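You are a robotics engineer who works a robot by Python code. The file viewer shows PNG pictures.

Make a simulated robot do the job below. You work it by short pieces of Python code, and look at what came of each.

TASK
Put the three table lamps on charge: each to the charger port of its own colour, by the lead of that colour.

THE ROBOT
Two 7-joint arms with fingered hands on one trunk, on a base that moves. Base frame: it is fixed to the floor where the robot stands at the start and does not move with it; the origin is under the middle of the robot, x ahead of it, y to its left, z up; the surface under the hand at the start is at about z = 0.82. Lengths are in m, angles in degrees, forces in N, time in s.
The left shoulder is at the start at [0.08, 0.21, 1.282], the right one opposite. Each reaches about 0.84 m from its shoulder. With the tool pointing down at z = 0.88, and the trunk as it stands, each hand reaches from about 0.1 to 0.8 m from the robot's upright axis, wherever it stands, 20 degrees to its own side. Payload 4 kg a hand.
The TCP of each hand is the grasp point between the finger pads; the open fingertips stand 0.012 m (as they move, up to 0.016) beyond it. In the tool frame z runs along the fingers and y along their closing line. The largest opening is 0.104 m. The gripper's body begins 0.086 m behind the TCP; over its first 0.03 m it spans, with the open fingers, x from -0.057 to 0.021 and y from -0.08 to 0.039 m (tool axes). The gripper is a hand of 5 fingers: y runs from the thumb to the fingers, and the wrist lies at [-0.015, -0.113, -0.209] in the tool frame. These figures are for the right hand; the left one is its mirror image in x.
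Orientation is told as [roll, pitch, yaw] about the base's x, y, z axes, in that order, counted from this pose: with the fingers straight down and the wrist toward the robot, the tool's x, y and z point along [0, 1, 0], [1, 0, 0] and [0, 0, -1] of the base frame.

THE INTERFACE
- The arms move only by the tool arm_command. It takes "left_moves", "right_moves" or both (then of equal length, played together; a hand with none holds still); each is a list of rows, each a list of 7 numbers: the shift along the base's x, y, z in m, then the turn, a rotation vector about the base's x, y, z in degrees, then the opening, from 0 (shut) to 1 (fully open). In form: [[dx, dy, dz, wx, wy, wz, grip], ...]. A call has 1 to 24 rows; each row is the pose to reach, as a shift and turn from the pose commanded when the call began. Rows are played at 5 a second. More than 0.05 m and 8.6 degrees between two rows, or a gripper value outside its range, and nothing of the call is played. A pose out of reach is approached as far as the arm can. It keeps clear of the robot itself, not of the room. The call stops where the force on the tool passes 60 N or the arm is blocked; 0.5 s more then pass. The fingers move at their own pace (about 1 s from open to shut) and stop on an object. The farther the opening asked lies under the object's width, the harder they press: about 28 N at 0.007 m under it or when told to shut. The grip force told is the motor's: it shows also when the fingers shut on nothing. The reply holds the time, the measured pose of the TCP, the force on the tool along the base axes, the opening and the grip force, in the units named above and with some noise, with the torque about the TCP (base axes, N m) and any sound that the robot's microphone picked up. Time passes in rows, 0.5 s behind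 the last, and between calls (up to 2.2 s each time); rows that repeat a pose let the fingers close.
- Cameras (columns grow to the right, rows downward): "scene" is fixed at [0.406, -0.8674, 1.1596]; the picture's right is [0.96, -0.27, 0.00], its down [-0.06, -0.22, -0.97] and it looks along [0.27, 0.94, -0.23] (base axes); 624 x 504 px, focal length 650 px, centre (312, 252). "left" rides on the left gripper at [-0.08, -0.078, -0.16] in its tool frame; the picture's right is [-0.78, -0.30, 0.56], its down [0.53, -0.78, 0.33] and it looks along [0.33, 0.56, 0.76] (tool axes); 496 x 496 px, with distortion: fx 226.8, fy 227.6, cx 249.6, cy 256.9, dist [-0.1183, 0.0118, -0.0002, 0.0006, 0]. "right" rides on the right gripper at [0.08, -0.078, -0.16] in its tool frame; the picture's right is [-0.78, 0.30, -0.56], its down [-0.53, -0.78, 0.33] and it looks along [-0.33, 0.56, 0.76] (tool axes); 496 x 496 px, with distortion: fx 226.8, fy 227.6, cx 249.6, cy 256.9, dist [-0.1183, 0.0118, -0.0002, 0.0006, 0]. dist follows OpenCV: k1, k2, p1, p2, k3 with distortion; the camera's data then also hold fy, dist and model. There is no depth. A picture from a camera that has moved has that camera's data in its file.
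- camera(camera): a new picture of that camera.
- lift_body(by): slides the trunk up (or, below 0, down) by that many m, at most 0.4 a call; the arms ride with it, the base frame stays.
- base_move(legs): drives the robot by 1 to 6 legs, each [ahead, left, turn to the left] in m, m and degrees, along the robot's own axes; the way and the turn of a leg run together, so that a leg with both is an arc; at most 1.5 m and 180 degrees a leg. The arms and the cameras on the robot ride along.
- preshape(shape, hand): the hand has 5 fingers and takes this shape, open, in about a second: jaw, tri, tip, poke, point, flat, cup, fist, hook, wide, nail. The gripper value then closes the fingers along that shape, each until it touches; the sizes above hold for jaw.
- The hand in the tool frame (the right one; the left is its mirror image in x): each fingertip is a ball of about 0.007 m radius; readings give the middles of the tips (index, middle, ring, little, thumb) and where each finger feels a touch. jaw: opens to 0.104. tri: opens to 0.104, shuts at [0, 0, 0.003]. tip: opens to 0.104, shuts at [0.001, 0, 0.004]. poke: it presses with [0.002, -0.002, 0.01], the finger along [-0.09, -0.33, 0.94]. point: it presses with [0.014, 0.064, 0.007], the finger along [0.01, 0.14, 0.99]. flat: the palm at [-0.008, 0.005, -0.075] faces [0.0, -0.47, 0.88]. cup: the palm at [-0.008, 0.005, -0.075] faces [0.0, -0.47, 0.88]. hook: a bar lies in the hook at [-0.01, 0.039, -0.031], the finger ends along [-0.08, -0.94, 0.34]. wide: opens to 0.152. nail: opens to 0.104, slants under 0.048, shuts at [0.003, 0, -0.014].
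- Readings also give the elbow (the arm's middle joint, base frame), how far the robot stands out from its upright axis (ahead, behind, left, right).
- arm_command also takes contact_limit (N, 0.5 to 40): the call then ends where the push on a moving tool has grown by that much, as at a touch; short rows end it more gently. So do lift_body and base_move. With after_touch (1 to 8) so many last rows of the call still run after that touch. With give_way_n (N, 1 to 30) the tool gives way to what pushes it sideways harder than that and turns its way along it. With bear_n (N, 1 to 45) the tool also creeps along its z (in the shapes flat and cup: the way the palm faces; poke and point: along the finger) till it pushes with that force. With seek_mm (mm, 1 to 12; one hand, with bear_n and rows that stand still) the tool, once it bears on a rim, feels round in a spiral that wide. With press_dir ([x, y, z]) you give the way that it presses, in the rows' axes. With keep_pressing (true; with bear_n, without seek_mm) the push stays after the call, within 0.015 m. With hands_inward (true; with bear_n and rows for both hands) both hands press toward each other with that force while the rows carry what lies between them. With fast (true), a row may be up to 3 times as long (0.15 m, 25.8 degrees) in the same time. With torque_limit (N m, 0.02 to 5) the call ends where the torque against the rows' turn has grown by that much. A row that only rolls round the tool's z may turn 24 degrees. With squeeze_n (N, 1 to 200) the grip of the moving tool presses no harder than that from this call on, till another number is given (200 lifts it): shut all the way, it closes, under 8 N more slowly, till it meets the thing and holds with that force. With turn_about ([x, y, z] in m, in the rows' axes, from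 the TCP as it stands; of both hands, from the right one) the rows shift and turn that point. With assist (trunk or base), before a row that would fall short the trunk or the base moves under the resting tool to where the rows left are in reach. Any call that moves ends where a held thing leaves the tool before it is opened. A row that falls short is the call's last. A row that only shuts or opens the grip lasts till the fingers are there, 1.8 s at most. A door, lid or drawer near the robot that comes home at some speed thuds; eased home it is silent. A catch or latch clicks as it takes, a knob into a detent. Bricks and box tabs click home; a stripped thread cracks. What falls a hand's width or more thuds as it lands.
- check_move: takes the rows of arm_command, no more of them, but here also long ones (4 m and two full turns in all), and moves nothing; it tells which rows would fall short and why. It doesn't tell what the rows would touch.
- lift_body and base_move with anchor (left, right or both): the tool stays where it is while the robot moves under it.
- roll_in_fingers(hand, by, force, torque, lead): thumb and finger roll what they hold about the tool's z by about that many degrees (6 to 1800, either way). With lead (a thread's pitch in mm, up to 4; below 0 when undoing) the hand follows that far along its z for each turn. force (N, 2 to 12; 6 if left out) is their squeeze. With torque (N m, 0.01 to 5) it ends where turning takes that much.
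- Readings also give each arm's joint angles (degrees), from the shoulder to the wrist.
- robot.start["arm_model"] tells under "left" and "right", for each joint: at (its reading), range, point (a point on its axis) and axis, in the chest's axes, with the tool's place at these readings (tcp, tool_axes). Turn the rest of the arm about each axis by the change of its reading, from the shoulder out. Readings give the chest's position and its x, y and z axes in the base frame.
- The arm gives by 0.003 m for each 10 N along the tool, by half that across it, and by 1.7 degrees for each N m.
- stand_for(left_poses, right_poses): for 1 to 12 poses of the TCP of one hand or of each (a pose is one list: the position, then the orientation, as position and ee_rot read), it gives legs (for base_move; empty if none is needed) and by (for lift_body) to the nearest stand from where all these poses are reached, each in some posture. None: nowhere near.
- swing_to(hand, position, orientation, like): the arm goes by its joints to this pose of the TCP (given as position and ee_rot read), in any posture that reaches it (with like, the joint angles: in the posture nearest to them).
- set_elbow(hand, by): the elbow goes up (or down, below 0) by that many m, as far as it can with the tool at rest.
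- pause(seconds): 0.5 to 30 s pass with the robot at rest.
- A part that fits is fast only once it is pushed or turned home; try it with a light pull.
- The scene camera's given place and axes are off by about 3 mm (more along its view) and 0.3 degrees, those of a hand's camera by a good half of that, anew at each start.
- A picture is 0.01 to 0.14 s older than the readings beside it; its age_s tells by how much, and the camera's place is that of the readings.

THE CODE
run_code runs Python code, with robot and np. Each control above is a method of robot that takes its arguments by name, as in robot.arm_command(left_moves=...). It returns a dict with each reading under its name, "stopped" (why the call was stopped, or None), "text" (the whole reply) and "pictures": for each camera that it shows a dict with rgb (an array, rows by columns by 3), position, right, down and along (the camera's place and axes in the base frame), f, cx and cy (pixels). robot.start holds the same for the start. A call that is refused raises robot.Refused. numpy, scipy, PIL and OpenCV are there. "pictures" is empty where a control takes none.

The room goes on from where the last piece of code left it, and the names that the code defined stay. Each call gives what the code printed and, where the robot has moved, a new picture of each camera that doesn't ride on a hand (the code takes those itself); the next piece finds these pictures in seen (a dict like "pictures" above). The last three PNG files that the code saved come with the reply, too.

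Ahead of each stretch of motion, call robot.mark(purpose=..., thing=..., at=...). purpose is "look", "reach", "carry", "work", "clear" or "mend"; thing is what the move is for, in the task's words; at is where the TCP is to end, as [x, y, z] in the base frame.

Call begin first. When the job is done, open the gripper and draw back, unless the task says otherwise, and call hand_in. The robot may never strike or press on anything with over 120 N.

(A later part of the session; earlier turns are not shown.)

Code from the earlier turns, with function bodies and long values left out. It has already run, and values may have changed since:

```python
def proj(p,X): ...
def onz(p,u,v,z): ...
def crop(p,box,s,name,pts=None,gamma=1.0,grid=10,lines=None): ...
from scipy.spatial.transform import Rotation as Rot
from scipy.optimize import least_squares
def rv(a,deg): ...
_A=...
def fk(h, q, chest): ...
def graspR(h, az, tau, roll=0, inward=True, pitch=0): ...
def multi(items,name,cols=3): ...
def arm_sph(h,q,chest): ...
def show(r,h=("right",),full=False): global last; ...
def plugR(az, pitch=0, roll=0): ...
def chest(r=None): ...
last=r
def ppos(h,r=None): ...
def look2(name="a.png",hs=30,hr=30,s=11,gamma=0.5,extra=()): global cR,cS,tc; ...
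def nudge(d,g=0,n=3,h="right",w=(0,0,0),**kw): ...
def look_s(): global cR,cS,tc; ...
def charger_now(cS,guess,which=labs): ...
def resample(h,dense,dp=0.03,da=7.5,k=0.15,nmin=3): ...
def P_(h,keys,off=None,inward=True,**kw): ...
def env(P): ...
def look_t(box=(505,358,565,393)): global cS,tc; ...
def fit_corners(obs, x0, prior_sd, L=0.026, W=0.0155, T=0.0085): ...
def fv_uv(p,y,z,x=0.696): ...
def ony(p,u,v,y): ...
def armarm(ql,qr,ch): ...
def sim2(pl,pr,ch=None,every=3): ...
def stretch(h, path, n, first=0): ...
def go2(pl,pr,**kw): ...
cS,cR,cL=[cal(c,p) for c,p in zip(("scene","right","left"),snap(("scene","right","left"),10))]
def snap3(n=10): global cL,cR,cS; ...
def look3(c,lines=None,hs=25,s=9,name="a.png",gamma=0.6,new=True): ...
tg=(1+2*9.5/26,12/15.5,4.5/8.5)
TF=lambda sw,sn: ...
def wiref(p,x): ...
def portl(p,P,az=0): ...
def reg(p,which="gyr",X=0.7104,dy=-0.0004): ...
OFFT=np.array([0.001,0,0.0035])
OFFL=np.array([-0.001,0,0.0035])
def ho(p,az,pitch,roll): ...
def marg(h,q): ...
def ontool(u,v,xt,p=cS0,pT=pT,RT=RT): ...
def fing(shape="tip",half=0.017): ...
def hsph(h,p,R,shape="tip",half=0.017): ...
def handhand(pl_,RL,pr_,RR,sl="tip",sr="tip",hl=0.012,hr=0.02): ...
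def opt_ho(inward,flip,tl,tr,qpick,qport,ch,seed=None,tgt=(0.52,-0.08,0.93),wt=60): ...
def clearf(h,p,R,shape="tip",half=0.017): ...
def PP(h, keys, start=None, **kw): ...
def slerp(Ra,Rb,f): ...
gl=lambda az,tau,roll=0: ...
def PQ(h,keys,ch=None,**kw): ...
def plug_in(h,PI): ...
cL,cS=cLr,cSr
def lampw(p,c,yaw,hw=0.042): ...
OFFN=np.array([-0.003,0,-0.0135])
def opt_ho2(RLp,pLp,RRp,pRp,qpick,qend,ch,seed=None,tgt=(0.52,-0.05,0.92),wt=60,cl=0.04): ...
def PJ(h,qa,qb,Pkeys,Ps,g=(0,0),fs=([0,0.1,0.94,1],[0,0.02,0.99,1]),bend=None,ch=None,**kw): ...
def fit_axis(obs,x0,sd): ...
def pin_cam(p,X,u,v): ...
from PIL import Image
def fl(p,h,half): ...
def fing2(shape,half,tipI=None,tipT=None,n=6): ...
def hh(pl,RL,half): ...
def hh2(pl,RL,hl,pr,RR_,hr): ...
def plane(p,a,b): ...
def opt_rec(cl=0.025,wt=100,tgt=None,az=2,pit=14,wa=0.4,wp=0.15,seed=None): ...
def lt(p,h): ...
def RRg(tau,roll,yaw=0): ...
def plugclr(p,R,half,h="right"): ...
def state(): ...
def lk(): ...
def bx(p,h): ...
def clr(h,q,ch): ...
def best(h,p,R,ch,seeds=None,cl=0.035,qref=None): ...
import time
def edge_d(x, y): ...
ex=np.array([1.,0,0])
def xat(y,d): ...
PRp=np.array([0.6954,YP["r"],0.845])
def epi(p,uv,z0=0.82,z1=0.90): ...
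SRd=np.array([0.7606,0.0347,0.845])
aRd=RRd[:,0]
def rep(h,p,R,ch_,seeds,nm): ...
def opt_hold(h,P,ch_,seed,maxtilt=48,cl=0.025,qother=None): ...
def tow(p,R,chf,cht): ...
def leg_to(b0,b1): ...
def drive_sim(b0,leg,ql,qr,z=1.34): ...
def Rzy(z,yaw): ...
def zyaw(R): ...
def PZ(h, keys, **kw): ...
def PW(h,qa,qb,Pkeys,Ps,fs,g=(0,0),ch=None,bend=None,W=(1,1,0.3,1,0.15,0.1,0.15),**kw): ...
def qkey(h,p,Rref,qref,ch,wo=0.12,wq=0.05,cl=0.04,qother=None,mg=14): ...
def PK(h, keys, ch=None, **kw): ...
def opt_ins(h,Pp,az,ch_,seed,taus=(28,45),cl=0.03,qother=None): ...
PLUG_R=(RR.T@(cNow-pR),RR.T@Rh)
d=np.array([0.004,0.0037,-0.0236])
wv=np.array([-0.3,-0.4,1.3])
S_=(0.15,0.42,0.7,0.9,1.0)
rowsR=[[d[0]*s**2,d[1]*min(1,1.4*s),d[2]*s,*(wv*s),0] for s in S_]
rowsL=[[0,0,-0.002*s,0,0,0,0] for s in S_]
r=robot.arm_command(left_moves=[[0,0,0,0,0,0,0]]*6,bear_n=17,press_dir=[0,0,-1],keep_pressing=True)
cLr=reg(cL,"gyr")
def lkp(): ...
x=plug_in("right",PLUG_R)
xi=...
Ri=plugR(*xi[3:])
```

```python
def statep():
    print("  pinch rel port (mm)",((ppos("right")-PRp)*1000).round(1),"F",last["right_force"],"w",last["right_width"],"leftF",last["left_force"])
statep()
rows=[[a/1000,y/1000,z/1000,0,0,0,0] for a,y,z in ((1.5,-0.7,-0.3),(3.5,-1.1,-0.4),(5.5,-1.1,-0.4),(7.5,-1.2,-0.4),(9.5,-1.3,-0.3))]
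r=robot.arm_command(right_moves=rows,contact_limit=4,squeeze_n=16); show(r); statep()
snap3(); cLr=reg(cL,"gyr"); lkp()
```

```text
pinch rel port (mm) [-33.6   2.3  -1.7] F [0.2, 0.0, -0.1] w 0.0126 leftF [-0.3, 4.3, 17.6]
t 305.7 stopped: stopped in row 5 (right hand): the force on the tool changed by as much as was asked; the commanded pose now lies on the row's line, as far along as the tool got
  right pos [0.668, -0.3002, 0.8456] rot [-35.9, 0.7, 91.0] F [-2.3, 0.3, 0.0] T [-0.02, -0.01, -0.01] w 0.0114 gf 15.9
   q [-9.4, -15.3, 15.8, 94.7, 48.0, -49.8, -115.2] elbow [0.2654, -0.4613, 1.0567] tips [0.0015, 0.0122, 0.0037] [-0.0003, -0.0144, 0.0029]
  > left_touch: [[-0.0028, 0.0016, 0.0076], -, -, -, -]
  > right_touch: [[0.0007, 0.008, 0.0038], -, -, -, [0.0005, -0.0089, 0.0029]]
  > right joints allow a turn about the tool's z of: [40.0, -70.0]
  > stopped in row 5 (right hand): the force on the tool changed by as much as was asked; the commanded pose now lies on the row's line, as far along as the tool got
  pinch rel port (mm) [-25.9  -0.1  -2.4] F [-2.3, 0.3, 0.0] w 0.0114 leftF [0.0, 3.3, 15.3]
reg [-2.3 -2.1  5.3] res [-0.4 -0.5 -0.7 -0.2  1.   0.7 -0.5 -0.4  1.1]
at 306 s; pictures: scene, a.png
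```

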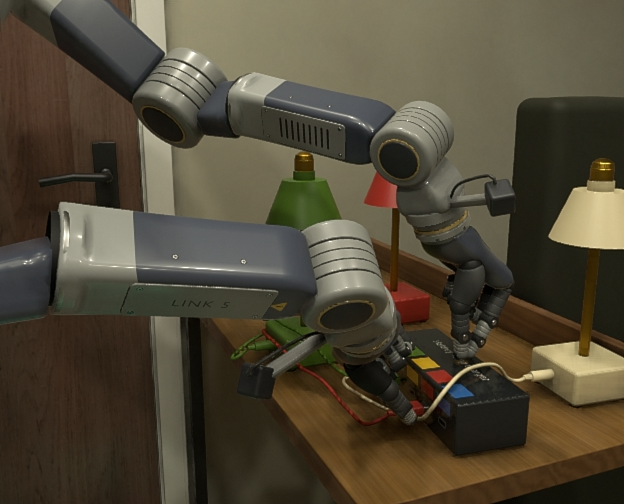

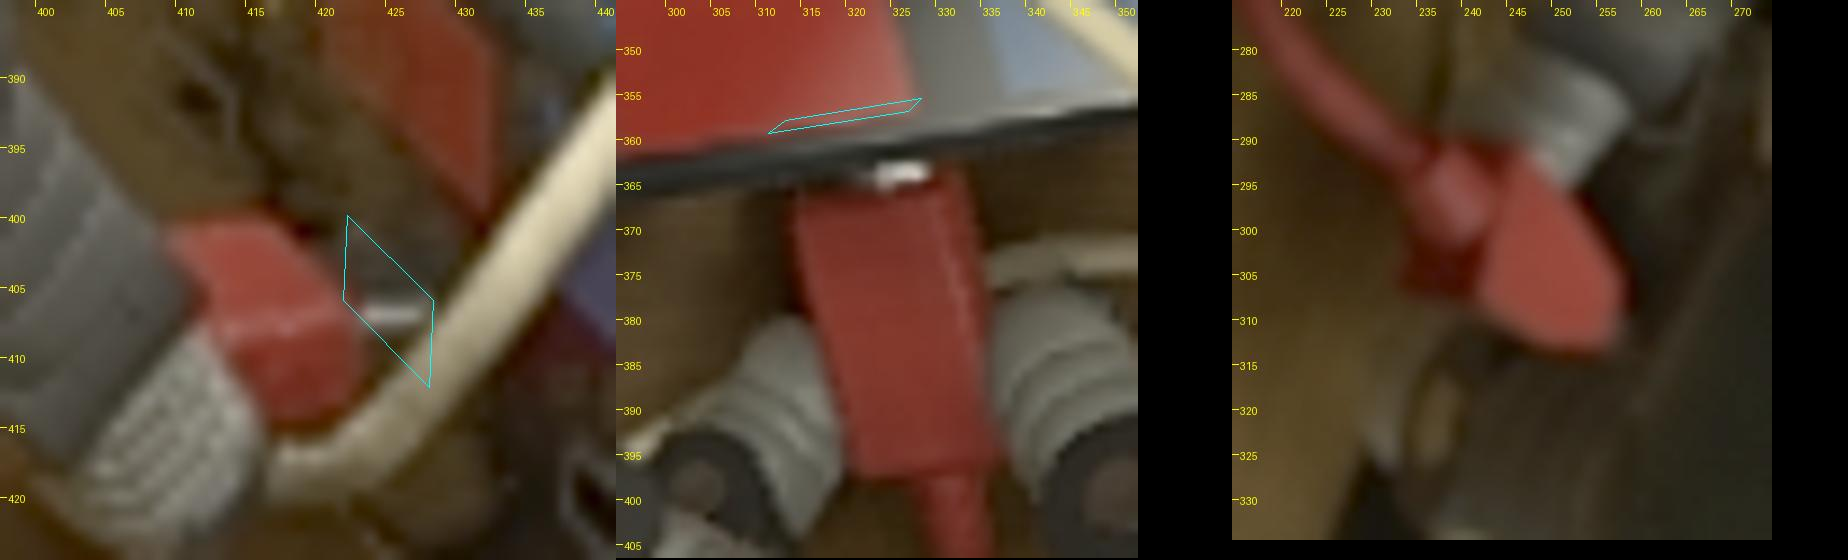

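```python
rows=[[a/1000,y/1000,z/1000,0,0,0,0] for a,y,z in ((1.5,0,0.4),(3.2,-0.1,0.6),(5,-0.2,0.8),(6.8,-0.3,1.0),(8.5,-0.4,1.2))]
r=robot.arm_command(right_moves=rows,contact_limit=9); show(r); statep()
snap3(); cLr=reg(cL,"gyr"); lkp()
```

```text
t 307.0 stopped: None
  right pos [0.6712, -0.2994, 0.8471] rot [-35.3, 0.7, 91.3] F [-8.8, 1.5, -0.2] T [0.0, 0.02, 0.01] w 0.0117 gf 15.9
   q [-9.3, -14.0, 16.4, 94.2, 47.6, -51.3, -115.0] elbow [0.2703, -0.4523, 1.055] tips [0.0015, 0.0122, 0.0037] [0.0019, -0.0136, 0.0032]
  > left_touch: [[-0.0023, 0.001, 0.0082], -, -, -, -]
  > right_touch: [[0.001, 0.0081, 0.0041], -, -, -, [0.0006, -0.0094, 0.0033]]
  > right joints allow a turn about the tool's z of: [60.0, -60.0]
  pinch rel port (mm) [-23.6   1.1  -1.7] F [-8.8, 1.5, -0.2] w 0.0117 leftF [0.7, 3.4, 15.7]
reg [-2.4 -2.4  4.4] res [-0.3 -0.5 -0.7 -0.2  0.9  0.6 -0.5 -0.5  0.9]
at 307 s; pictures: scene, a.png
```

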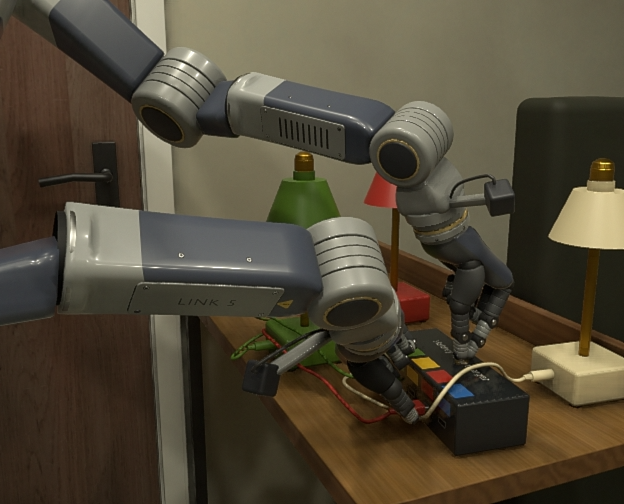

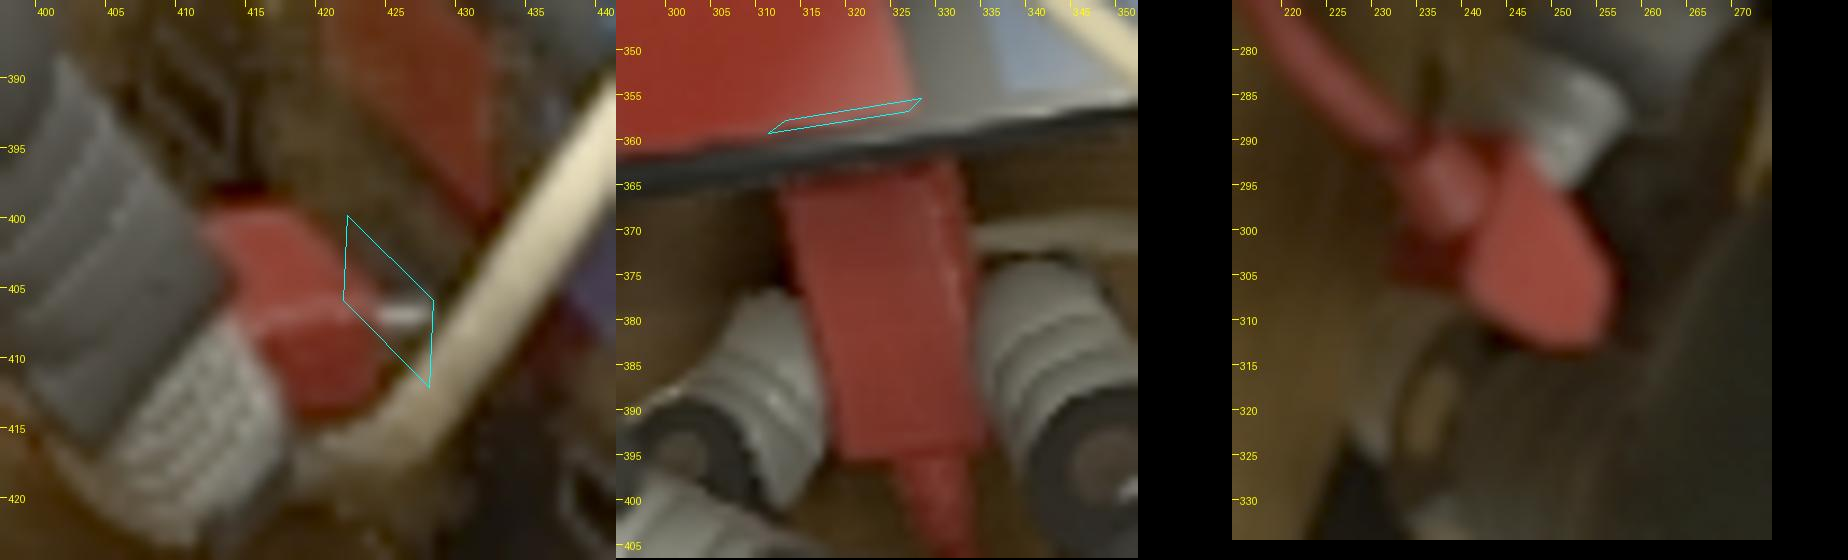

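```python
rows=[[a/1000,y/1000,z/1000,0,0,0,0] for a,y,z in ((1.5,-0.7,0.1),(3.2,-1.0,0.2),(5,-1.2,0.3),(6.8,-1.4,0.4))]
r=robot.arm_command(right_moves=rows,contact_limit=7); show(r); statep()
snap3(); cLr=reg(cL,"gyr"); lkp()
```

```text
t 308.1 stopped: None
  right pos [0.6752, -0.2997, 0.8481] rot [-35.2, 0.7, 91.3] F [-12.2, 0.6, -0.4] T [0.02, 0.05, 0.01] w 0.0117 gf 16.3
   q [-9.2, -12.8, 16.8, 93.5, 47.2, -52.2, -115.0] elbow [0.2739, -0.4558, 1.0556] tips [0.0015, 0.0122, 0.0037] [0.0019, -0.0136, 0.0032]
  > left_touch: [[-0.0034, 0.0022, 0.008], -, -, -, -]
  > right_touch: [[0.001, 0.0081, 0.0035], -, -, -, [0.0012, -0.0085, 0.0032]]
  > right joints allow a turn about the tool's z of: [50.0, -60.0]
  > heard: snap
  pinch rel port (mm) [-19.6   0.8  -0.7] F [-12.2, 0.6, -0.4] w 0.0117 leftF [1.3, 3.5, 14.5]
reg [-2.3 -2.2  4. ] res [-0.3 -0.6 -0.7 -0.1  0.9  0.7 -0.5 -0.4  0.8]
at 308 s; pictures: scene, a.png
```

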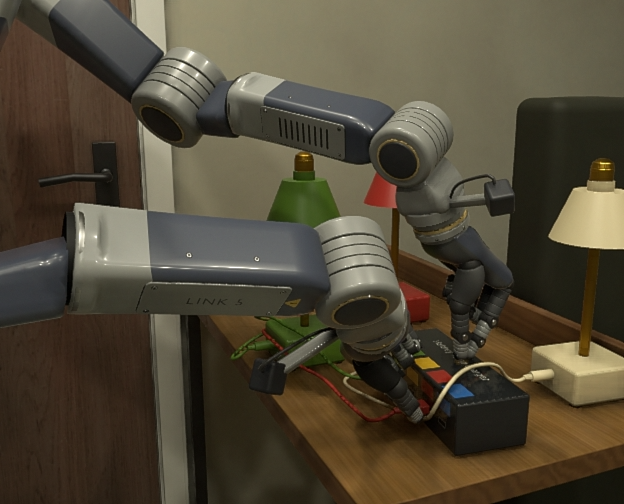

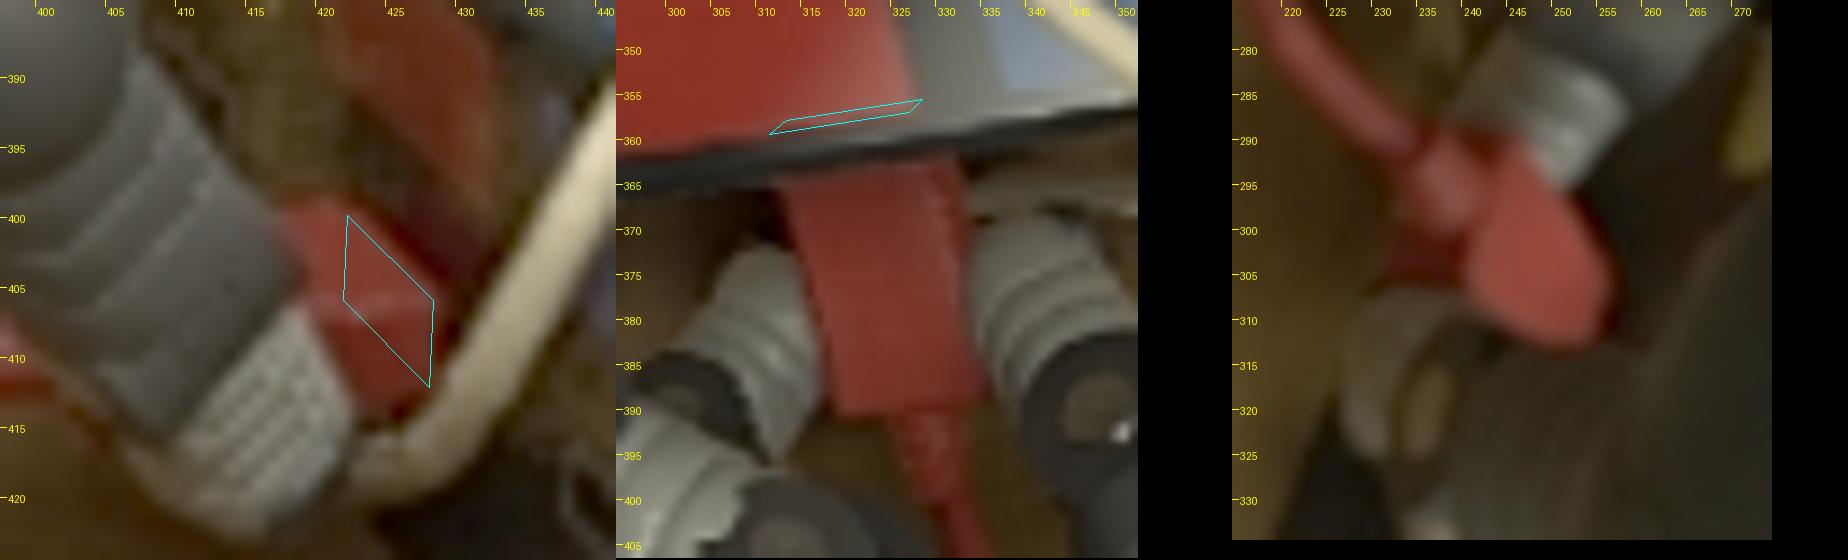

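```python
rows=[[a/1000,y/1000,z/1000,0,0,0,0] for a,y,z in ((-4,0.5,-0.5),(-8,1.0,-1.0),(-11.8,1.4,-1.4),(-11.8,1.4,-1.4),(-11.8,1.4,-1.4))]
r=robot.arm_command(right_moves=rows); show(r); statep()
snap3(); cLr=reg(cL,"gyr"); lkp()
Image.fromarray(cL["rgb"]).resize((992,992),Image.LANCZOS).save("l.png")
Image.fromarray(cR["rgb"]).resize((992,992),Image.LANCZOS).save("r.png")
```

```text
t 309.1 stopped: None
  right pos [0.6751, -0.3006, 0.8473] rot [-35.9, 0.6, 91.0] F [2.7, -1.1, 0.1] T [0.01, 0.02, 0.02] w 0.0115 gf 15.7
   q [-9.3, -14.4, 16.2, 94.3, 47.9, -50.3, -115.3] elbow [0.2668, -0.4607, 1.0554] tips [0.0015, 0.0122, 0.0037] [-0.0002, -0.014, 0.0025]
  > left_touch: [[-0.0039, 0.0011, 0.0079], -, -, -, -]
  > right_touch: [[0.0011, 0.0077, 0.0038], -, -, -, [0.0, -0.009, 0.0031]]
  > right joints allow a turn about the tool's z of: [40.0, -60.0]
  pinch rel port (mm) [-19.   -0.3  -0.6] F [2.7, -1.1, 0.1] w 0.0115 leftF [-0.8, 4.6, 17.7]
reg [-2.1 -1.9  5.9] res [-0.3 -0.6 -0.9 -0.2  1.1  0.7 -0.4 -0.4  1.2]
at 309 s; pictures: scene, a.png, l.png, r.png
```

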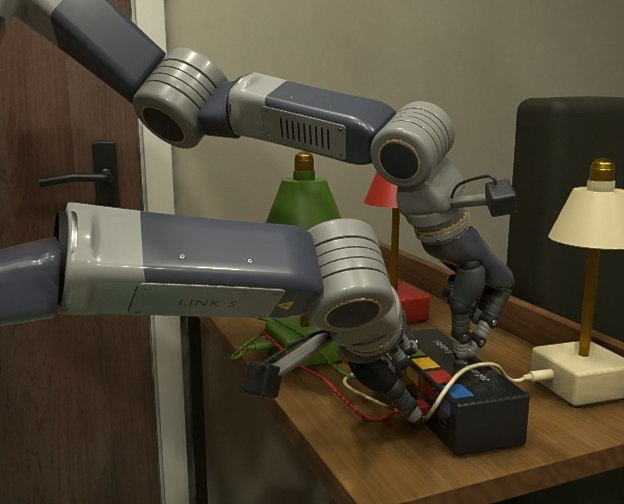

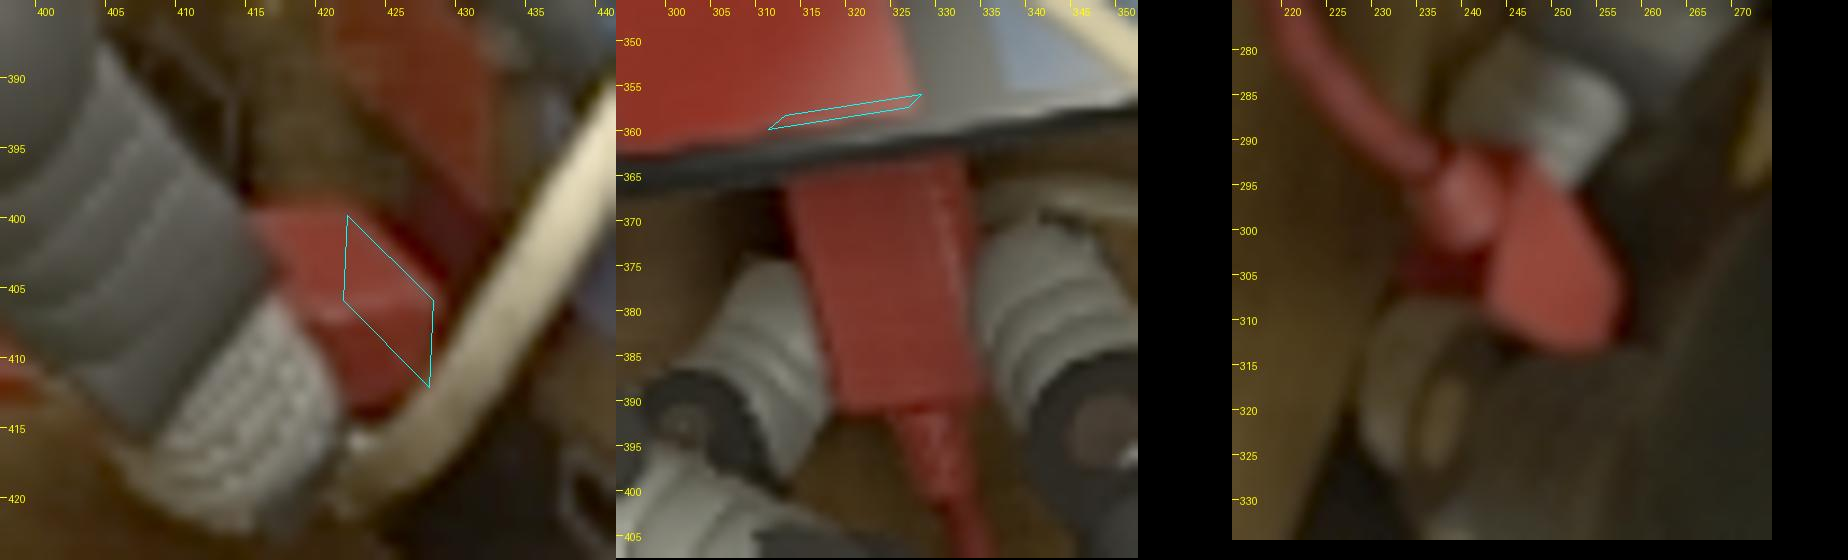

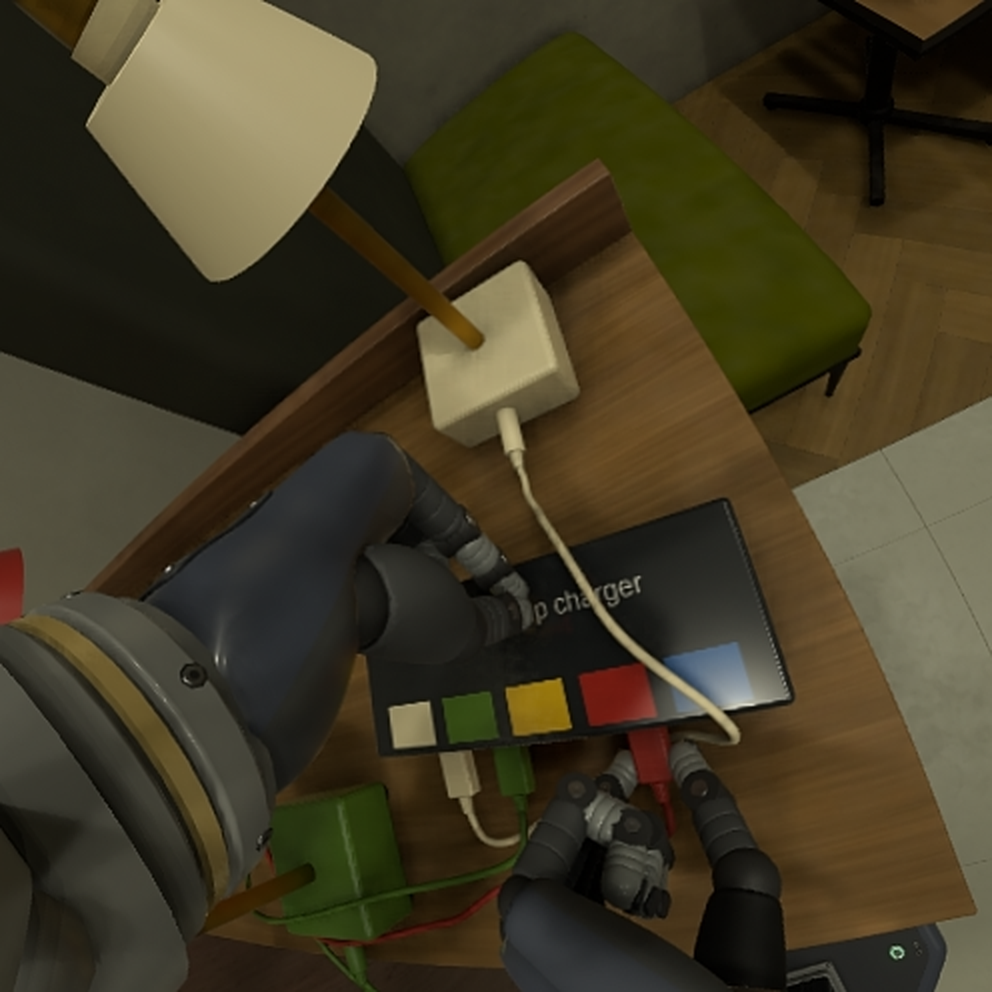

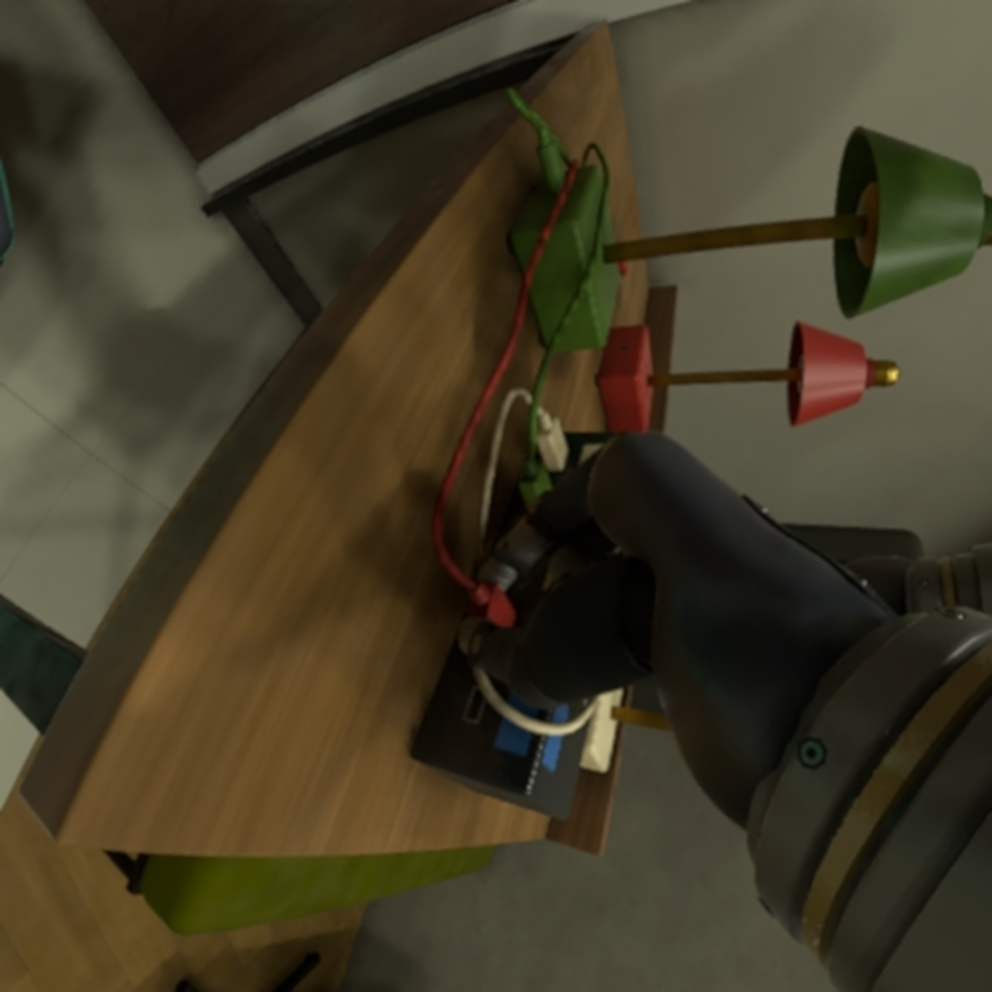

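```python
crop(cR,(270,60,340,180),9,"a.png",gamma=0.7)
print(onz(cR,312,134.5,0.8272))
for y in (0.1,0.13,0.16,0.19): print(y,[proj(cR,[x_,y,0.827])[0].round(1) for x_ in (0.68,0.72,0.76)],[proj(cS,[x_,y,0.827])[0].round(1) for x_ in (0.68,0.72,0.76)])
crop(cS,(230,270,400,380),8,"s.png",gamma=0.6)
```

```text
[0.7417 0.1861 0.8272]
0.1 [array([302.3, 122.3]), array([305.2, 141.4]), array([307.8, 158.9])] [array([307.2, 307.9]), array([330.7, 305.8]), array([353.8, 303.7])]
0.13 [array([304.5, 116.9]), array([307.3, 135.5]), array([309.7, 152.5])] [array([302.3, 302.5]), array([325.3, 300.5]), array([347.8, 298.5])]
0.16 [array([306.6, 112. ]), array([309.2, 130. ]), array([311.5, 146.6])] [array([297.7, 297.3]), array([320.1, 295.4]), array([342.1, 293.6])]
0.19 [array([308.5, 107.5]), array([310.9, 124.9]), array([313.1, 141.1])] [array([293.3, 292.4]), array([315.2, 290.6]), array([336.7, 288.8])]
at 309 s; pictures: a.png, s.png
```

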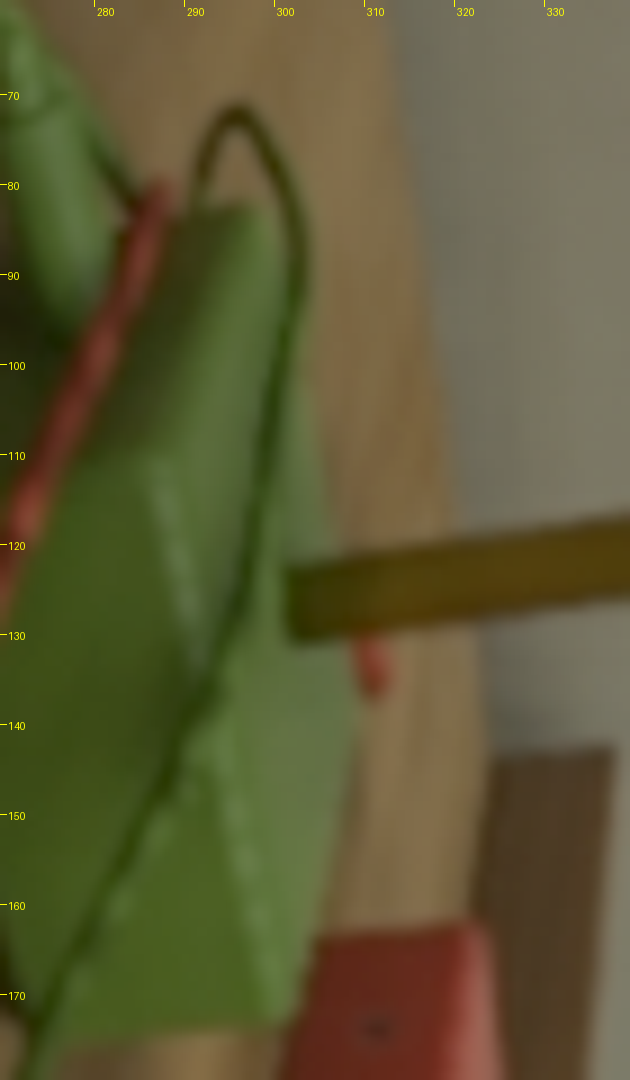

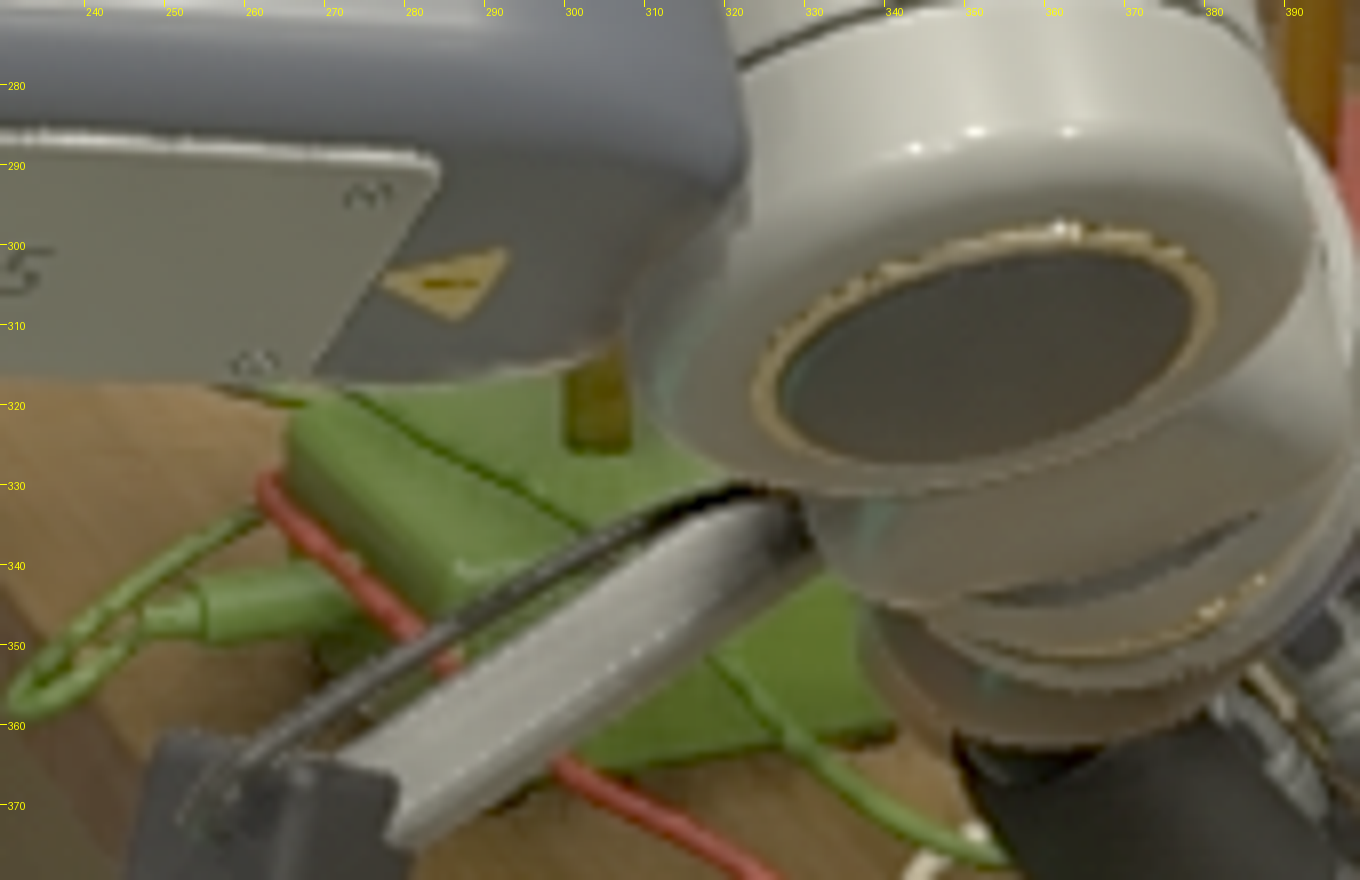

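```python
def clrx(h,q,ch,skip=()):
    C,r,nm=arm_sph(h,q,ch); D=env(C)
    return min((float((d-r).min()),k,nm[int((d-r).argmin())]) for k,d in D.items() if k not in skip)
def opt_ins(h,Pp,az,ch_,seed,taus=(28,45),cl=0.035,qother=None,quiet=False):
    rng=_A[h]["rng"]; off=OFFT if h=="right" else OFFL
    def res(v):
        q,tau,roll=v[:7],v[7],v[8]; R=graspR(h,az,tau,roll); p,Rq,_,_=fk(h,q,ch_)
        C,r,nm=hsph(h,Pp-R@off,R,"tip",0.012); D=env(C); f=min(float((d-r).min()) for d in D.values())
        o=[600*max(0,cl-clrx(h,q,ch_,("table","base_r"))[0]),900*max(0,0.008-f),max(0,taus[0]-tau),max(0,tau-taus[1]),0.03*roll,0.05*(tau-35)]
        return np.r_[(Pp-R@off-p)*3000,Rot.from_matrix(R@Rq.T).as_rotvec()*600,o,0.5*np.maximum(0,15-np.minimum(q-rng[:,0],rng[:,1]-q)),0.015*(q-seed[:7])]
    s=least_squares(res,np.array(seed,float),x_scale=10,max_nfev=60); q=s.x[:7]; R=graspR(h,az,*s.x[7:])
    print("  ins",round(s.cost,1),q.round(),s.x[7:].round(),clrx(h,q,ch_,("table","base_r")),clearf(h,Pp-R@off,R,"tip",0.012),"elbow",fk(h,q,ch_)[2][3].round(2)); return s.x
for y,hd in ((0.02,10),(0.02,25),(-0.02,15),(-0.02,30),(-0.06,25),(-0.06,40)):
    ch_=(round(xat(y,0.315),3),y,1.34,hd); print(ch_)
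    v=opt_ins("right",SRd-aRd*0.036,8,ch_,np.array([-15,5,-15,82,-16,-59,-75,38,-40.]))
    ql_=opt_hold("left",np.array([0.822,0.072,0.871]),ch_,[10,45,-20,35,60,-80,-60],qother=v[:7],cl=0.035); print("     ",armarm(ql_,v[:7],ch_))
```

```text
(np.float64(0.214), 0.02, 1.34, 10)
  ins 4.0 [-30.  22.  -0.  65. -19. -71. -74.] [ 30. -48.] (0.03366647814364272, 'lamp_g', 'fore') (0.006, 'table', 'index1') elbow [ 0.4  -0.11  1.05]
   6.7 [ -8.  48. -10.  19.  71. -48. -58.] z [-0.06 -0.48 -0.87] y [ 0.85 -0.48  0.21] err 0.0 (0.035, 'lamp_r', 'hand') [0.032 0.015] elbow [0.46 0.25 1.12]
      (0.021, 'hand', 'hand')
(np.float64(0.214), 0.02, 1.34, 25)
  ins 3.9 [-23.  10.   8.  79. -20. -73. -76.] [ 30. -48.] (0.03356117396415846, 'lamp_g', 'fore') (0.006, 'table', 'index1') elbow [ 0.39 -0.11  1.04]
   15.7 [-27.  52. -24.  16.  48. -32.  52.] z [ 0.15 -0.8  -0.58] y [ 0.71  0.5  -0.5 ] err 0.9 (0.032, 'lamp_r', 'hand') [0.026 0.   ] elbow [0.42 0.24 1.14]
      (0.024, 'wrist', 'hand')
(np.float64(0.218), -0.02, 1.34, 15)
  ins 1.6 [-56.  26.  44.  67. -29. -67. -82.] [ 28. -43.] (0.034895192310096274, 'lamp_g', 'fore') (0.008, 'table', 'index1') elbow [ 0.37 -0.08  1.07]
   185.0 [-12.  32.  -1.  32.  95. -34. -70.] z [ 0.3  -0.65 -0.69] y [ 0.92 -0.01  0.4 ] err 0.0 (0.046, 'base_r', 'hand') [0.032 0.007] elbow [0.38 0.21 1.08]
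      (-0.018, 'hand', 'wrist')
(np.float64(0.218), -0.02, 1.34, 30)
  ins 16.0 [-12.   7.  -9.  79. -26. -70. -70.] [ 39. -52.] (0.030448740822460907, 'lamp_g', 'fore') (0.003, 'table', 'index1') elbow [ 0.41 -0.15  1.04]
   51.5 [-30.  49.  -6.  15.  79. -25. -56.] z [ 0.22 -0.48 -0.85] y [ 0.96 -0.06  0.28] err 0.2 (0.035, 'lamp_r', 'hand') [0.029 0.012] elbow [0.39 0.2  1.13]
      (0.005, 'hand', 'wrist')
(np.float64(0.223), -0.06, 1.34, 25)
  ins 30.9 [-25.  14.  -8.  70. -30. -69. -65.] [ 44. -54.] (0.026733597195093856, 'lamp_g', 'fore') (0.002, 'table', 'index2') elbow [ 0.42 -0.18  1.04]
   0.4 [-18.  45.  -9.  22.  72. -35. -49.] z [ 0.15 -0.5  -0.85] y [ 0.96 -0.12  0.24] err 0.0 (0.035, 'lamp_r', 'hand') [0.03  0.013] elbow [0.4  0.19 1.12]
      (0.029, 'hand', 'wrist')
(np.float64(0.223), -0.06, 1.34, 40)
  ins 29.2 [-12.   3.  -5.  82. -32. -69. -66.] [ 44. -54.] (0.027304029449769424, 'lamp_g', 'fore') (0.002, 'table', 'index2') elbow [ 0.42 -0.18  1.04]
   358.1 [-39.  46. -18.  16.  63.  -2.  14.] z [ 0.49 -0.59 -0.64] y [0.78 0.63 0.02] err 1.8 (0.025, 'lamp_r', 'hand') [0.02 0.01] elbow [0.35 0.16 1.12]
      (-0.033, 'wrist', 'hand')
at 309 s; pictures: none, as the robot has not moved
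```

```python
def mind(C,r,skip=()):
    D=env(C); return min(float((d-r).min()) for k,d in D.items() if k not in skip)
def opt_both(hi,Ph,seed,cl=0.04,fixbase=None):
    ho_="left" if hi=="right" else "right"; offi=OFFT if hi=="right" else OFFL; offh=OFFL if hi=="right" else OFFT; Pp=SRd-aRd*0.03
    def un(v): return v[:7],v[7:14],v[14],v[15],(fixbase or (xat(v[16],v[17]),v[16],v[18],v[19]))
    def res(v):
        qi,qh,tau,roll,ch_=un(v); R=graspR(hi,8,tau,roll); p,Rq,_,_=fk(hi,qi,ch_); ph,Rh_,_,_=fk(ho_,qh,ch_)
        C,r,nm=hsph(hi,Pp-R@offi,R,"tip",0.012); f=mind(C,r)
        C2,r2,nm2=hsph(ho_,ph,Rh_,"tip",0.006); m=np.array([n not in("index0","thumb0") for n in nm2])
        tilt=np.degrees(np.arccos(-Rh_[2,2])); aa=armarm(*((qh,qi) if hi=="right" else (qi,qh)),ch_)[0]
        o=[600*max(0,cl-clrx(hi,qi,ch_,("table","base_r"))[0]),600*max(0,cl-0.008-clrx(ho_,qh,ch_,("table","base_r"))[0]),900*max(0,0.009-f),600*max(0,0.028-mind(C2,r2,("base_r","table"))),600*max(0,0.004-mind(C2[m],r2[m])),
           400*max(0,0.03-aa),max(0,28-tau),max(0,tau-45),0.03*roll,0.05*(tau-35),0.5*max(0,tilt-42),0.02*tilt,500*max(0,0.305-v[17]),10*(v[18]-1.34),0.02*(v[19]-10),5*(v[17]-0.32)]
        for h,q in ((hi,qi),(ho_,qh)):
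            rng=_A[h]["rng"]; o+=list(0.5*np.maximum(0,np.array([15,15,15,22,15,15,15])-np.minimum(q-rng[:,0],rng[:,1]-q)))
        return np.r_[(Pp-R@offi-p)*3000,Rot.from_matrix(R@Rq.T).as_rotvec()*600,(Ph-ph-Rh_@offh)*3000,o,0.012*(v[:14]-seed[:14])]
    s=least_squares(res,seed,x_scale=[10]*16+[0.03,0.03,0.03,10],max_nfev=60); qi,qh,tau,roll,ch_=un(s.x); ph,Rh_,_,_=fk(ho_,qh,ch_); R=graspR(hi,8,tau,roll)
    print(round(s.cost,1),"stand",np.round(ch_,3),"tau,roll",round(tau),round(roll)); print("   ins",qi.round(),clrx(hi,qi,ch_,("table","base_r")),clearf(hi,Pp-R@offi,R,"tip",0.012),fk(hi,qi,ch_)[2][3].round(2))
    print("   hold",qh.round(),clrx(ho_,qh,ch_,("table","base_r")),"z",Rh_[:,2].round(2),"y",Rh_[:,1].round(2),fk(ho_,qh,ch_)[2][3].round(2),armarm(*((qh,qi) if hi=="right" else (qi,qh)),ch_)); return un(s.x)
t0=time.time()
A1=opt_both("right",np.array([0.822,0.072,0.871]),np.r_[[-25,15,0,70,-19,-70,-74],[-8,48,-10,25,71,-48,-58],31,-45,0.0,0.31,1.32,10].astype(float))
A2=opt_both("right",np.array([0.80,0.07,0.871]),np.r_[[-25,15,0,70,-19,-70,-74],[0,48,-20,30,40,-70,0],31,-45,0.02,0.31,1.28,5].astype(float))
B1=opt_both("left",np.array([0.822,0.016,0.871]),np.r_[[27,24,-35,60,61,-59,-124],[-14,41,-18,33,43,-23,-10],35,0,-0.24,0.33,1.34,15].astype(float),fixbase=chest())
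print(time.time()-t0)
```

```text
4.4 stand [ 0.216  0.069  1.355 -1.936] tau,roll 28 -44
   ins [-38.  26.   9.  58. -16. -65. -84.] (0.039155785022324446, 'lamp_g', 'hand') (0.007, 'table', 'index1') [ 0.38 -0.07  1.08]
   hold [  2.  42.  -8.  24.  71. -52. -54.] (0.03196844901360216, 'wall', 'upper') z [-0.16 -0.56 -0.81] y [ 0.85 -0.5   0.17] [0.49 0.28 1.12] (0.04, 'hand', 'hand')
206.0 stand [ 0.256 -0.22   1.212 29.412] tau,roll 25 32
   ins [-20.   8.  16.  86.  61. -48. -90.] (0.009312699284613129, 'base_g', 'hand') (0.008, 'lamp_g', 'body') [ 0.44 -0.35  0.91]
   hold [  2.  46. -17.  48.  54. -65.   0.] (0.03163840171932468, 'lamp_r', 'hand') z [ 0.06 -0.68 -0.73] y [ 0.98  0.19 -0.1 ] [0.39 0.11 0.99] (0.072, 'hand', 'hand')
19.7 stand [ 0.224 -0.241  1.342 15.   ] tau,roll 32 -1
   ins [  27.   26.  -34.   57.   62.  -61. -123.] (0.039977157057367985, 'base_g', 'hand') (0.016, 'table', 'thumb0') [0.32 0.07 1.07]
   hold [-15.  42. -16.  29.  47. -21. -10.] (0.0310746711373633, 'lamp_r', 'hand') z [-0.05  0.48 -0.87] y [0.87 0.44 0.19] [ 0.52 -0.33  1.11] (0.041, 'hand', 'hand')
19.011028289794922
at 309 s; pictures: none, as the robot has not moved
```

```python
cRd=np.array([0.731,0.171,0.8272]); AZR=54; aRr=plugR(AZR)[:,0]; OFFNR=np.array([0.003,0,-0.0135])
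print(OFFN)
for y,hd,cz in ((-0.16,25,1.34),(-0.13,25,1.34),(-0.13,35,1.34),(-0.10,25,1.34),(-0.13,25,1.28)):
    ch_=(round(float(xat(y,0.315)),3),y,cz,hd); print(ch_)
    for tau in (0,15,30):
        R=graspR("right",AZR,tau,0,False); b=best("right",cRd+aRr*0.007+[0,0,0.002]-R@OFFNR,R,ch_,seeds=[[0,47,-12,40,-33,-82,129],[-30,50,-40,40,0,-70,110]],cl=0.02)
        if b: print("   pick",tau,[(round(c),q.round().tolist(),[round(v,3) if isinstance(v,float) else v for v in clrx("right",q,ch_,("table",))]) for c,q in b[:1]],clearf("right",cRd+aRr*0.007+[0,0,0.003]-R@OFFNR,R,"nail",0.017))
    v=opt_ins("left",SRd-aRd*0.03,8,ch_,np.array([30,20,-35,60,60,-60,-124,35,0.]))
    opt_hold("right",np.array([0.822,0.016,0.871]),ch_,[-5,45,-40,45,50,-25,-10],qother=v[:7],cl=0.03)
```

```text
[-0.003   0.     -0.0135]
(0.234, -0.16, 1.34, 25)
  ins 0.1 [   8.   26.  -39.   57.   64.  -49. -117.] [36. -2.] (0.03660091637318362, 'base_g', 'hand') (0.016, 'table', 'thumb0') elbow [0.31 0.14 1.06]
   496.3 [ 33.  33. -73.  66.  24. -26. -37.] z [ 0.58  0.03 -0.81] y [0.05 1.   0.08] err 2.1 (-0.005, 'lamp_r', 'hand') [-0.011  0.011] elbow [ 0.55 -0.36  1.08]
(0.23, -0.13, 1.34, 25)
   pick 30 [(14, [-40.0, 48.0, -19.0, 12.0, -39.0, -57.0, 146.0], [0.038, 'base_r', 'hand'])] (0.001, 'table', 'index1')
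  ins 0.1 [   5.   26.  -40.   57.   64.  -45. -115.] [36. -3.] (0.03734743604593868, 'base_g', 'hand') (0.016, 'table', 'thumb0') elbow [0.31 0.16 1.06]
   935.8 [  8.  29. -30.  63.   0. -59.  50.] z [-0.12  0.22 -0.97] y [ 0.99  0.02 -0.12] err 7.8 (-0.023, 'lamp_r', 'hand') [-0.023  0.01 ] elbow [ 0.52 -0.26  1.07]
(0.23, -0.13, 1.34, 35)
   pick 15 [(0, [-29.0, 47.0, -16.0, 19.0, -30.0, -69.0, 128.0], [0.035, 'lamp_g', 'fore'])] (0.001, 'table', 'index1')
   pick 30 [(10, [-25.0, 36.0, -23.0, 33.0, -36.0, -65.0, 141.0], [0.017, 'lamp_g', 'fore'])] (0.001, 'table', 'index1')
  ins 0.3 [ -12.   33.  -37.   46.   68.  -43. -118.] [37. -1.] (0.03530748411202332, 'base_g', 'hand') (0.016, 'table', 'thumb0') elbow [0.31 0.16 1.08]
   0.4 [ 36.  21. -25.  64.  54. -50. -30.] z [-0.17  0.43 -0.88] y [0.77 0.62 0.15] err 0.0 (0.03, 'lamp_r', 'hand') [0.026 0.015] elbow [ 0.5  -0.27  1.05]
(0.227, -0.1, 1.34, 25)
   pick 15 [(7, [-38.0, 52.0, -13.0, 10.0, -33.0, -64.0, 128.0], [0.039, 'base_r', 'hand'])] (0.001, 'table', 'index1')
   pick 30 [(11, [-33.0, 39.0, -24.0, 28.0, -35.0, -61.0, 141.0], [0.031, 'lamp_g', 'fore'])] (0.001, 'table', 'index1')
  ins 0.2 [   8.   29.  -56.   56.   76.  -37. -113.] [36. -6.] (0.039153713410936666, 'base_g', 'hand') (0.015, 'table', 'thumb0') elbow [0.31 0.21 1.07]
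   678.9 [-29.  53.  -1.   8. -59. -70.  16.] z [ 0.29 -0.87 -0.4 ] y [ 0.79  0.45 -0.41] err 3.6 (0.001, 'base_r', 'hand') [-0.005 -0.004] elbow [ 0.52 -0.07  1.14]
(0.23, -0.13, 1.28, 25)
   pick 15 [(0, [-38.0, 54.0, -15.0, 18.0, -28.0, -73.0, 122.0], [0.03, 'lamp_g', 'fore'])] (0.001, 'table', 'index1')
   pick 30 [(11, [-34.0, 42.0, -23.0, 35.0, -32.0, -69.0, 134.0], [0.011, 'lamp_g', 'fore'])] (0.001, 'table', 'index1')
  ins 0.1 [   9.   25.  -40.   68.   62.  -52. -107.] [37. -6.] (0.03896337145429099, 'base_g', 'hand') (0.015, 'table', 'thumb0') elbow [0.3  0.17 1.  ]
   917.0 [  7.  60. -87.  56.  30. -74. -40.] z [ 0.71 -0.51 -0.48] y [-0.08  0.62 -0.78] err 1.8 (-0.019, 'lamp_g', 'fore') [-0.016 -0.009] elbow [ 0.64 -0.23  1.13]
at 309 s; pictures: none, as the robot has not moved
```

```python
def fing3(shape,half,n=6):
    if shape=="tip": return fing2("tip",half,n=n)
    d=half-0.017
    I=np.array([(0.003,half,-0.014,0.0072),(0.003,half+0.021,-0.014,0.0082),(0.005,0.046+d*0.5,-0.035,0.009),(0.009,0.026,-0.076,0.011)])
    T=np.array([(0.002,-half,-0.015,0.0075),(0.002,-half-0.022,-0.018,0.009),(0,-0.054-d*0.5,-0.053,0.013),(0,-0.04,-0.09,0.018)])
    S,N=fing2("tip",half,n=n); S=S.copy(); i=0
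    for F in (I,T):
        for k in range(3):
            for s in np.arange(n)/n: S[i]=F[k]+(F[k+1]-F[k])*s; i+=1
    return S,N
def hh3(pl,RL,sl,hl,pr,RR_,sr,hr):
    S,N=fing3(sl,hl); S=S.copy(); S[:,0]*=-1; C=pl+S[:,:3]@RL.T
    S2,N2=fing3(sr,hr); C2=pr+S2[:,:3]@RR_.T
    D=np.linalg.norm(C[:,None]-C2[None],axis=2)-S[:,3][:,None]-S2[:,3][None]; i,j=np.unravel_index(D.argmin(),D.shape); return round(float(D[i,j])*1000,1),N[i],N2[j]
for inw in (False,True):
  for rho in (45,70,90):
    for tr in (-10,-25):
        R2=rv(ex,rho)@graspR("right",0,tr,0,inw); p2=np.array([0.0085,0,0])-R2@OFFT
        Rn=graspR("left",0,30); pn=np.array([-0.007,0,0.0015])-Rn@OFFN
        Rt=graspR("left",0,36); pt=np.array([-0.0075,0,0])-Rt@OFFL
        print(inw,rho,tr,R2[:,2].round(2),"nail",hh3(pn,Rn,"nail",0.012,p2,R2,"tip",0.0175),hh3(pn,Rn,"nail",0.017,p2,R2,"tip",0.0115),"tip",hh3(pt,Rt,"tip",0.0175,p2,R2,"tip",0.0115),hh3(pt,Rt,"tip",0.0115,p2,R2,"tip",0.0175))
```

```text
False 45 -10 [-0.17  0.7  -0.7 ] nail (-17.0, 'lit1', 'thumb1') (-17.0, 'lit1', 'thumb1') tip (-12.3, 'mid0', 'lit2') (-12.3, 'mid0', 'lit2')
False 45 -25 [-0.42  0.64 -0.64] nail (-10.7, 'ring0', 'ring2') (-10.7, 'ring0', 'ring2') tip (-2.4, 'ring1', 'lit2') (-2.4, 'ring1', 'lit2')
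False 70 -10 [-0.17  0.93 -0.34] nail (-14.4, 'lit1', 'thumb1') (-12.9, 'ring1', 'thumb1') tip (1.8, 'index1', 'ring2') (0.9, 'lit1', 'thumb1')
False 70 -25 [-0.42  0.85 -0.31] nail (-10.8, 'lit1', 'thumb1') (-8.3, 'lit1', 'thumb1') tip (7.6, 'thumb0', 'thumb0') (7.1, 'thumb0', 'thumb0')
False 90 -10 [-0.17  0.98 -0.  ] nail (-13.2, 'ring1', 'thumb1') (-10.8, 'ring1', 'thumb1') tip (7.2, 'index0', 'mid2') (5.8, 'ring1', 'thumb1')
False 90 -25 [-0.42  0.91 -0.  ] nail (-5.9, 'ring1', 'thumb1') (-4.6, 'ring1', 'thumb1') tip (10.3, 'index0', 'thumb0') (10.2, 'thumb0', 'thumb0')
True 45 -10 [-0.17  0.7  -0.7 ] nail (-15.8, 'lit0', 'index2') (-16.0, 'lit0', 'index2') tip (-4.3, 'lit1', 'index2') (-4.5, 'lit1', 'index2')
True 45 -25 [-0.42  0.64 -0.64] nail (-8.5, 'lit1', 'index2') (-8.6, 'lit1', 'index2') tip (4.7, 'thumb0', 'index0') (4.5, 'thumb0', 'index0')
True 70 -10 [-0.17  0.93 -0.34] nail (-12.6, 'ring1', 'index1') (-13.3, 'ring1', 'index1') tip (1.6, 'ring1', 'index2') (1.1, 'ring1', 'index2')
True 70 -25 [-0.42  0.85 -0.31] nail (-9.1, 'lit1', 'index2') (-6.5, 'lit1', 'index2') tip (8.1, 'thumb0', 'index0') (7.8, 'thumb0', 'index0')
True 90 -10 [-0.17  0.98 -0.  ] nail (-13.8, 'ring1', 'index1') (-11.4, 'ring1', 'index1') tip (7.8, 'ring1', 'index2') (5.9, 'ring1', 'index2')
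True 90 -25 [-0.42  0.91 -0.  ] nail (-6.8, 'ring1', 'index1') (-5.5, 'ring1', 'index1') tip (10.9, 'thumb0', 'index0') (10.8, 'thumb0', 'index0')
at 309 s; pictures: none, as the robot has not moved
```

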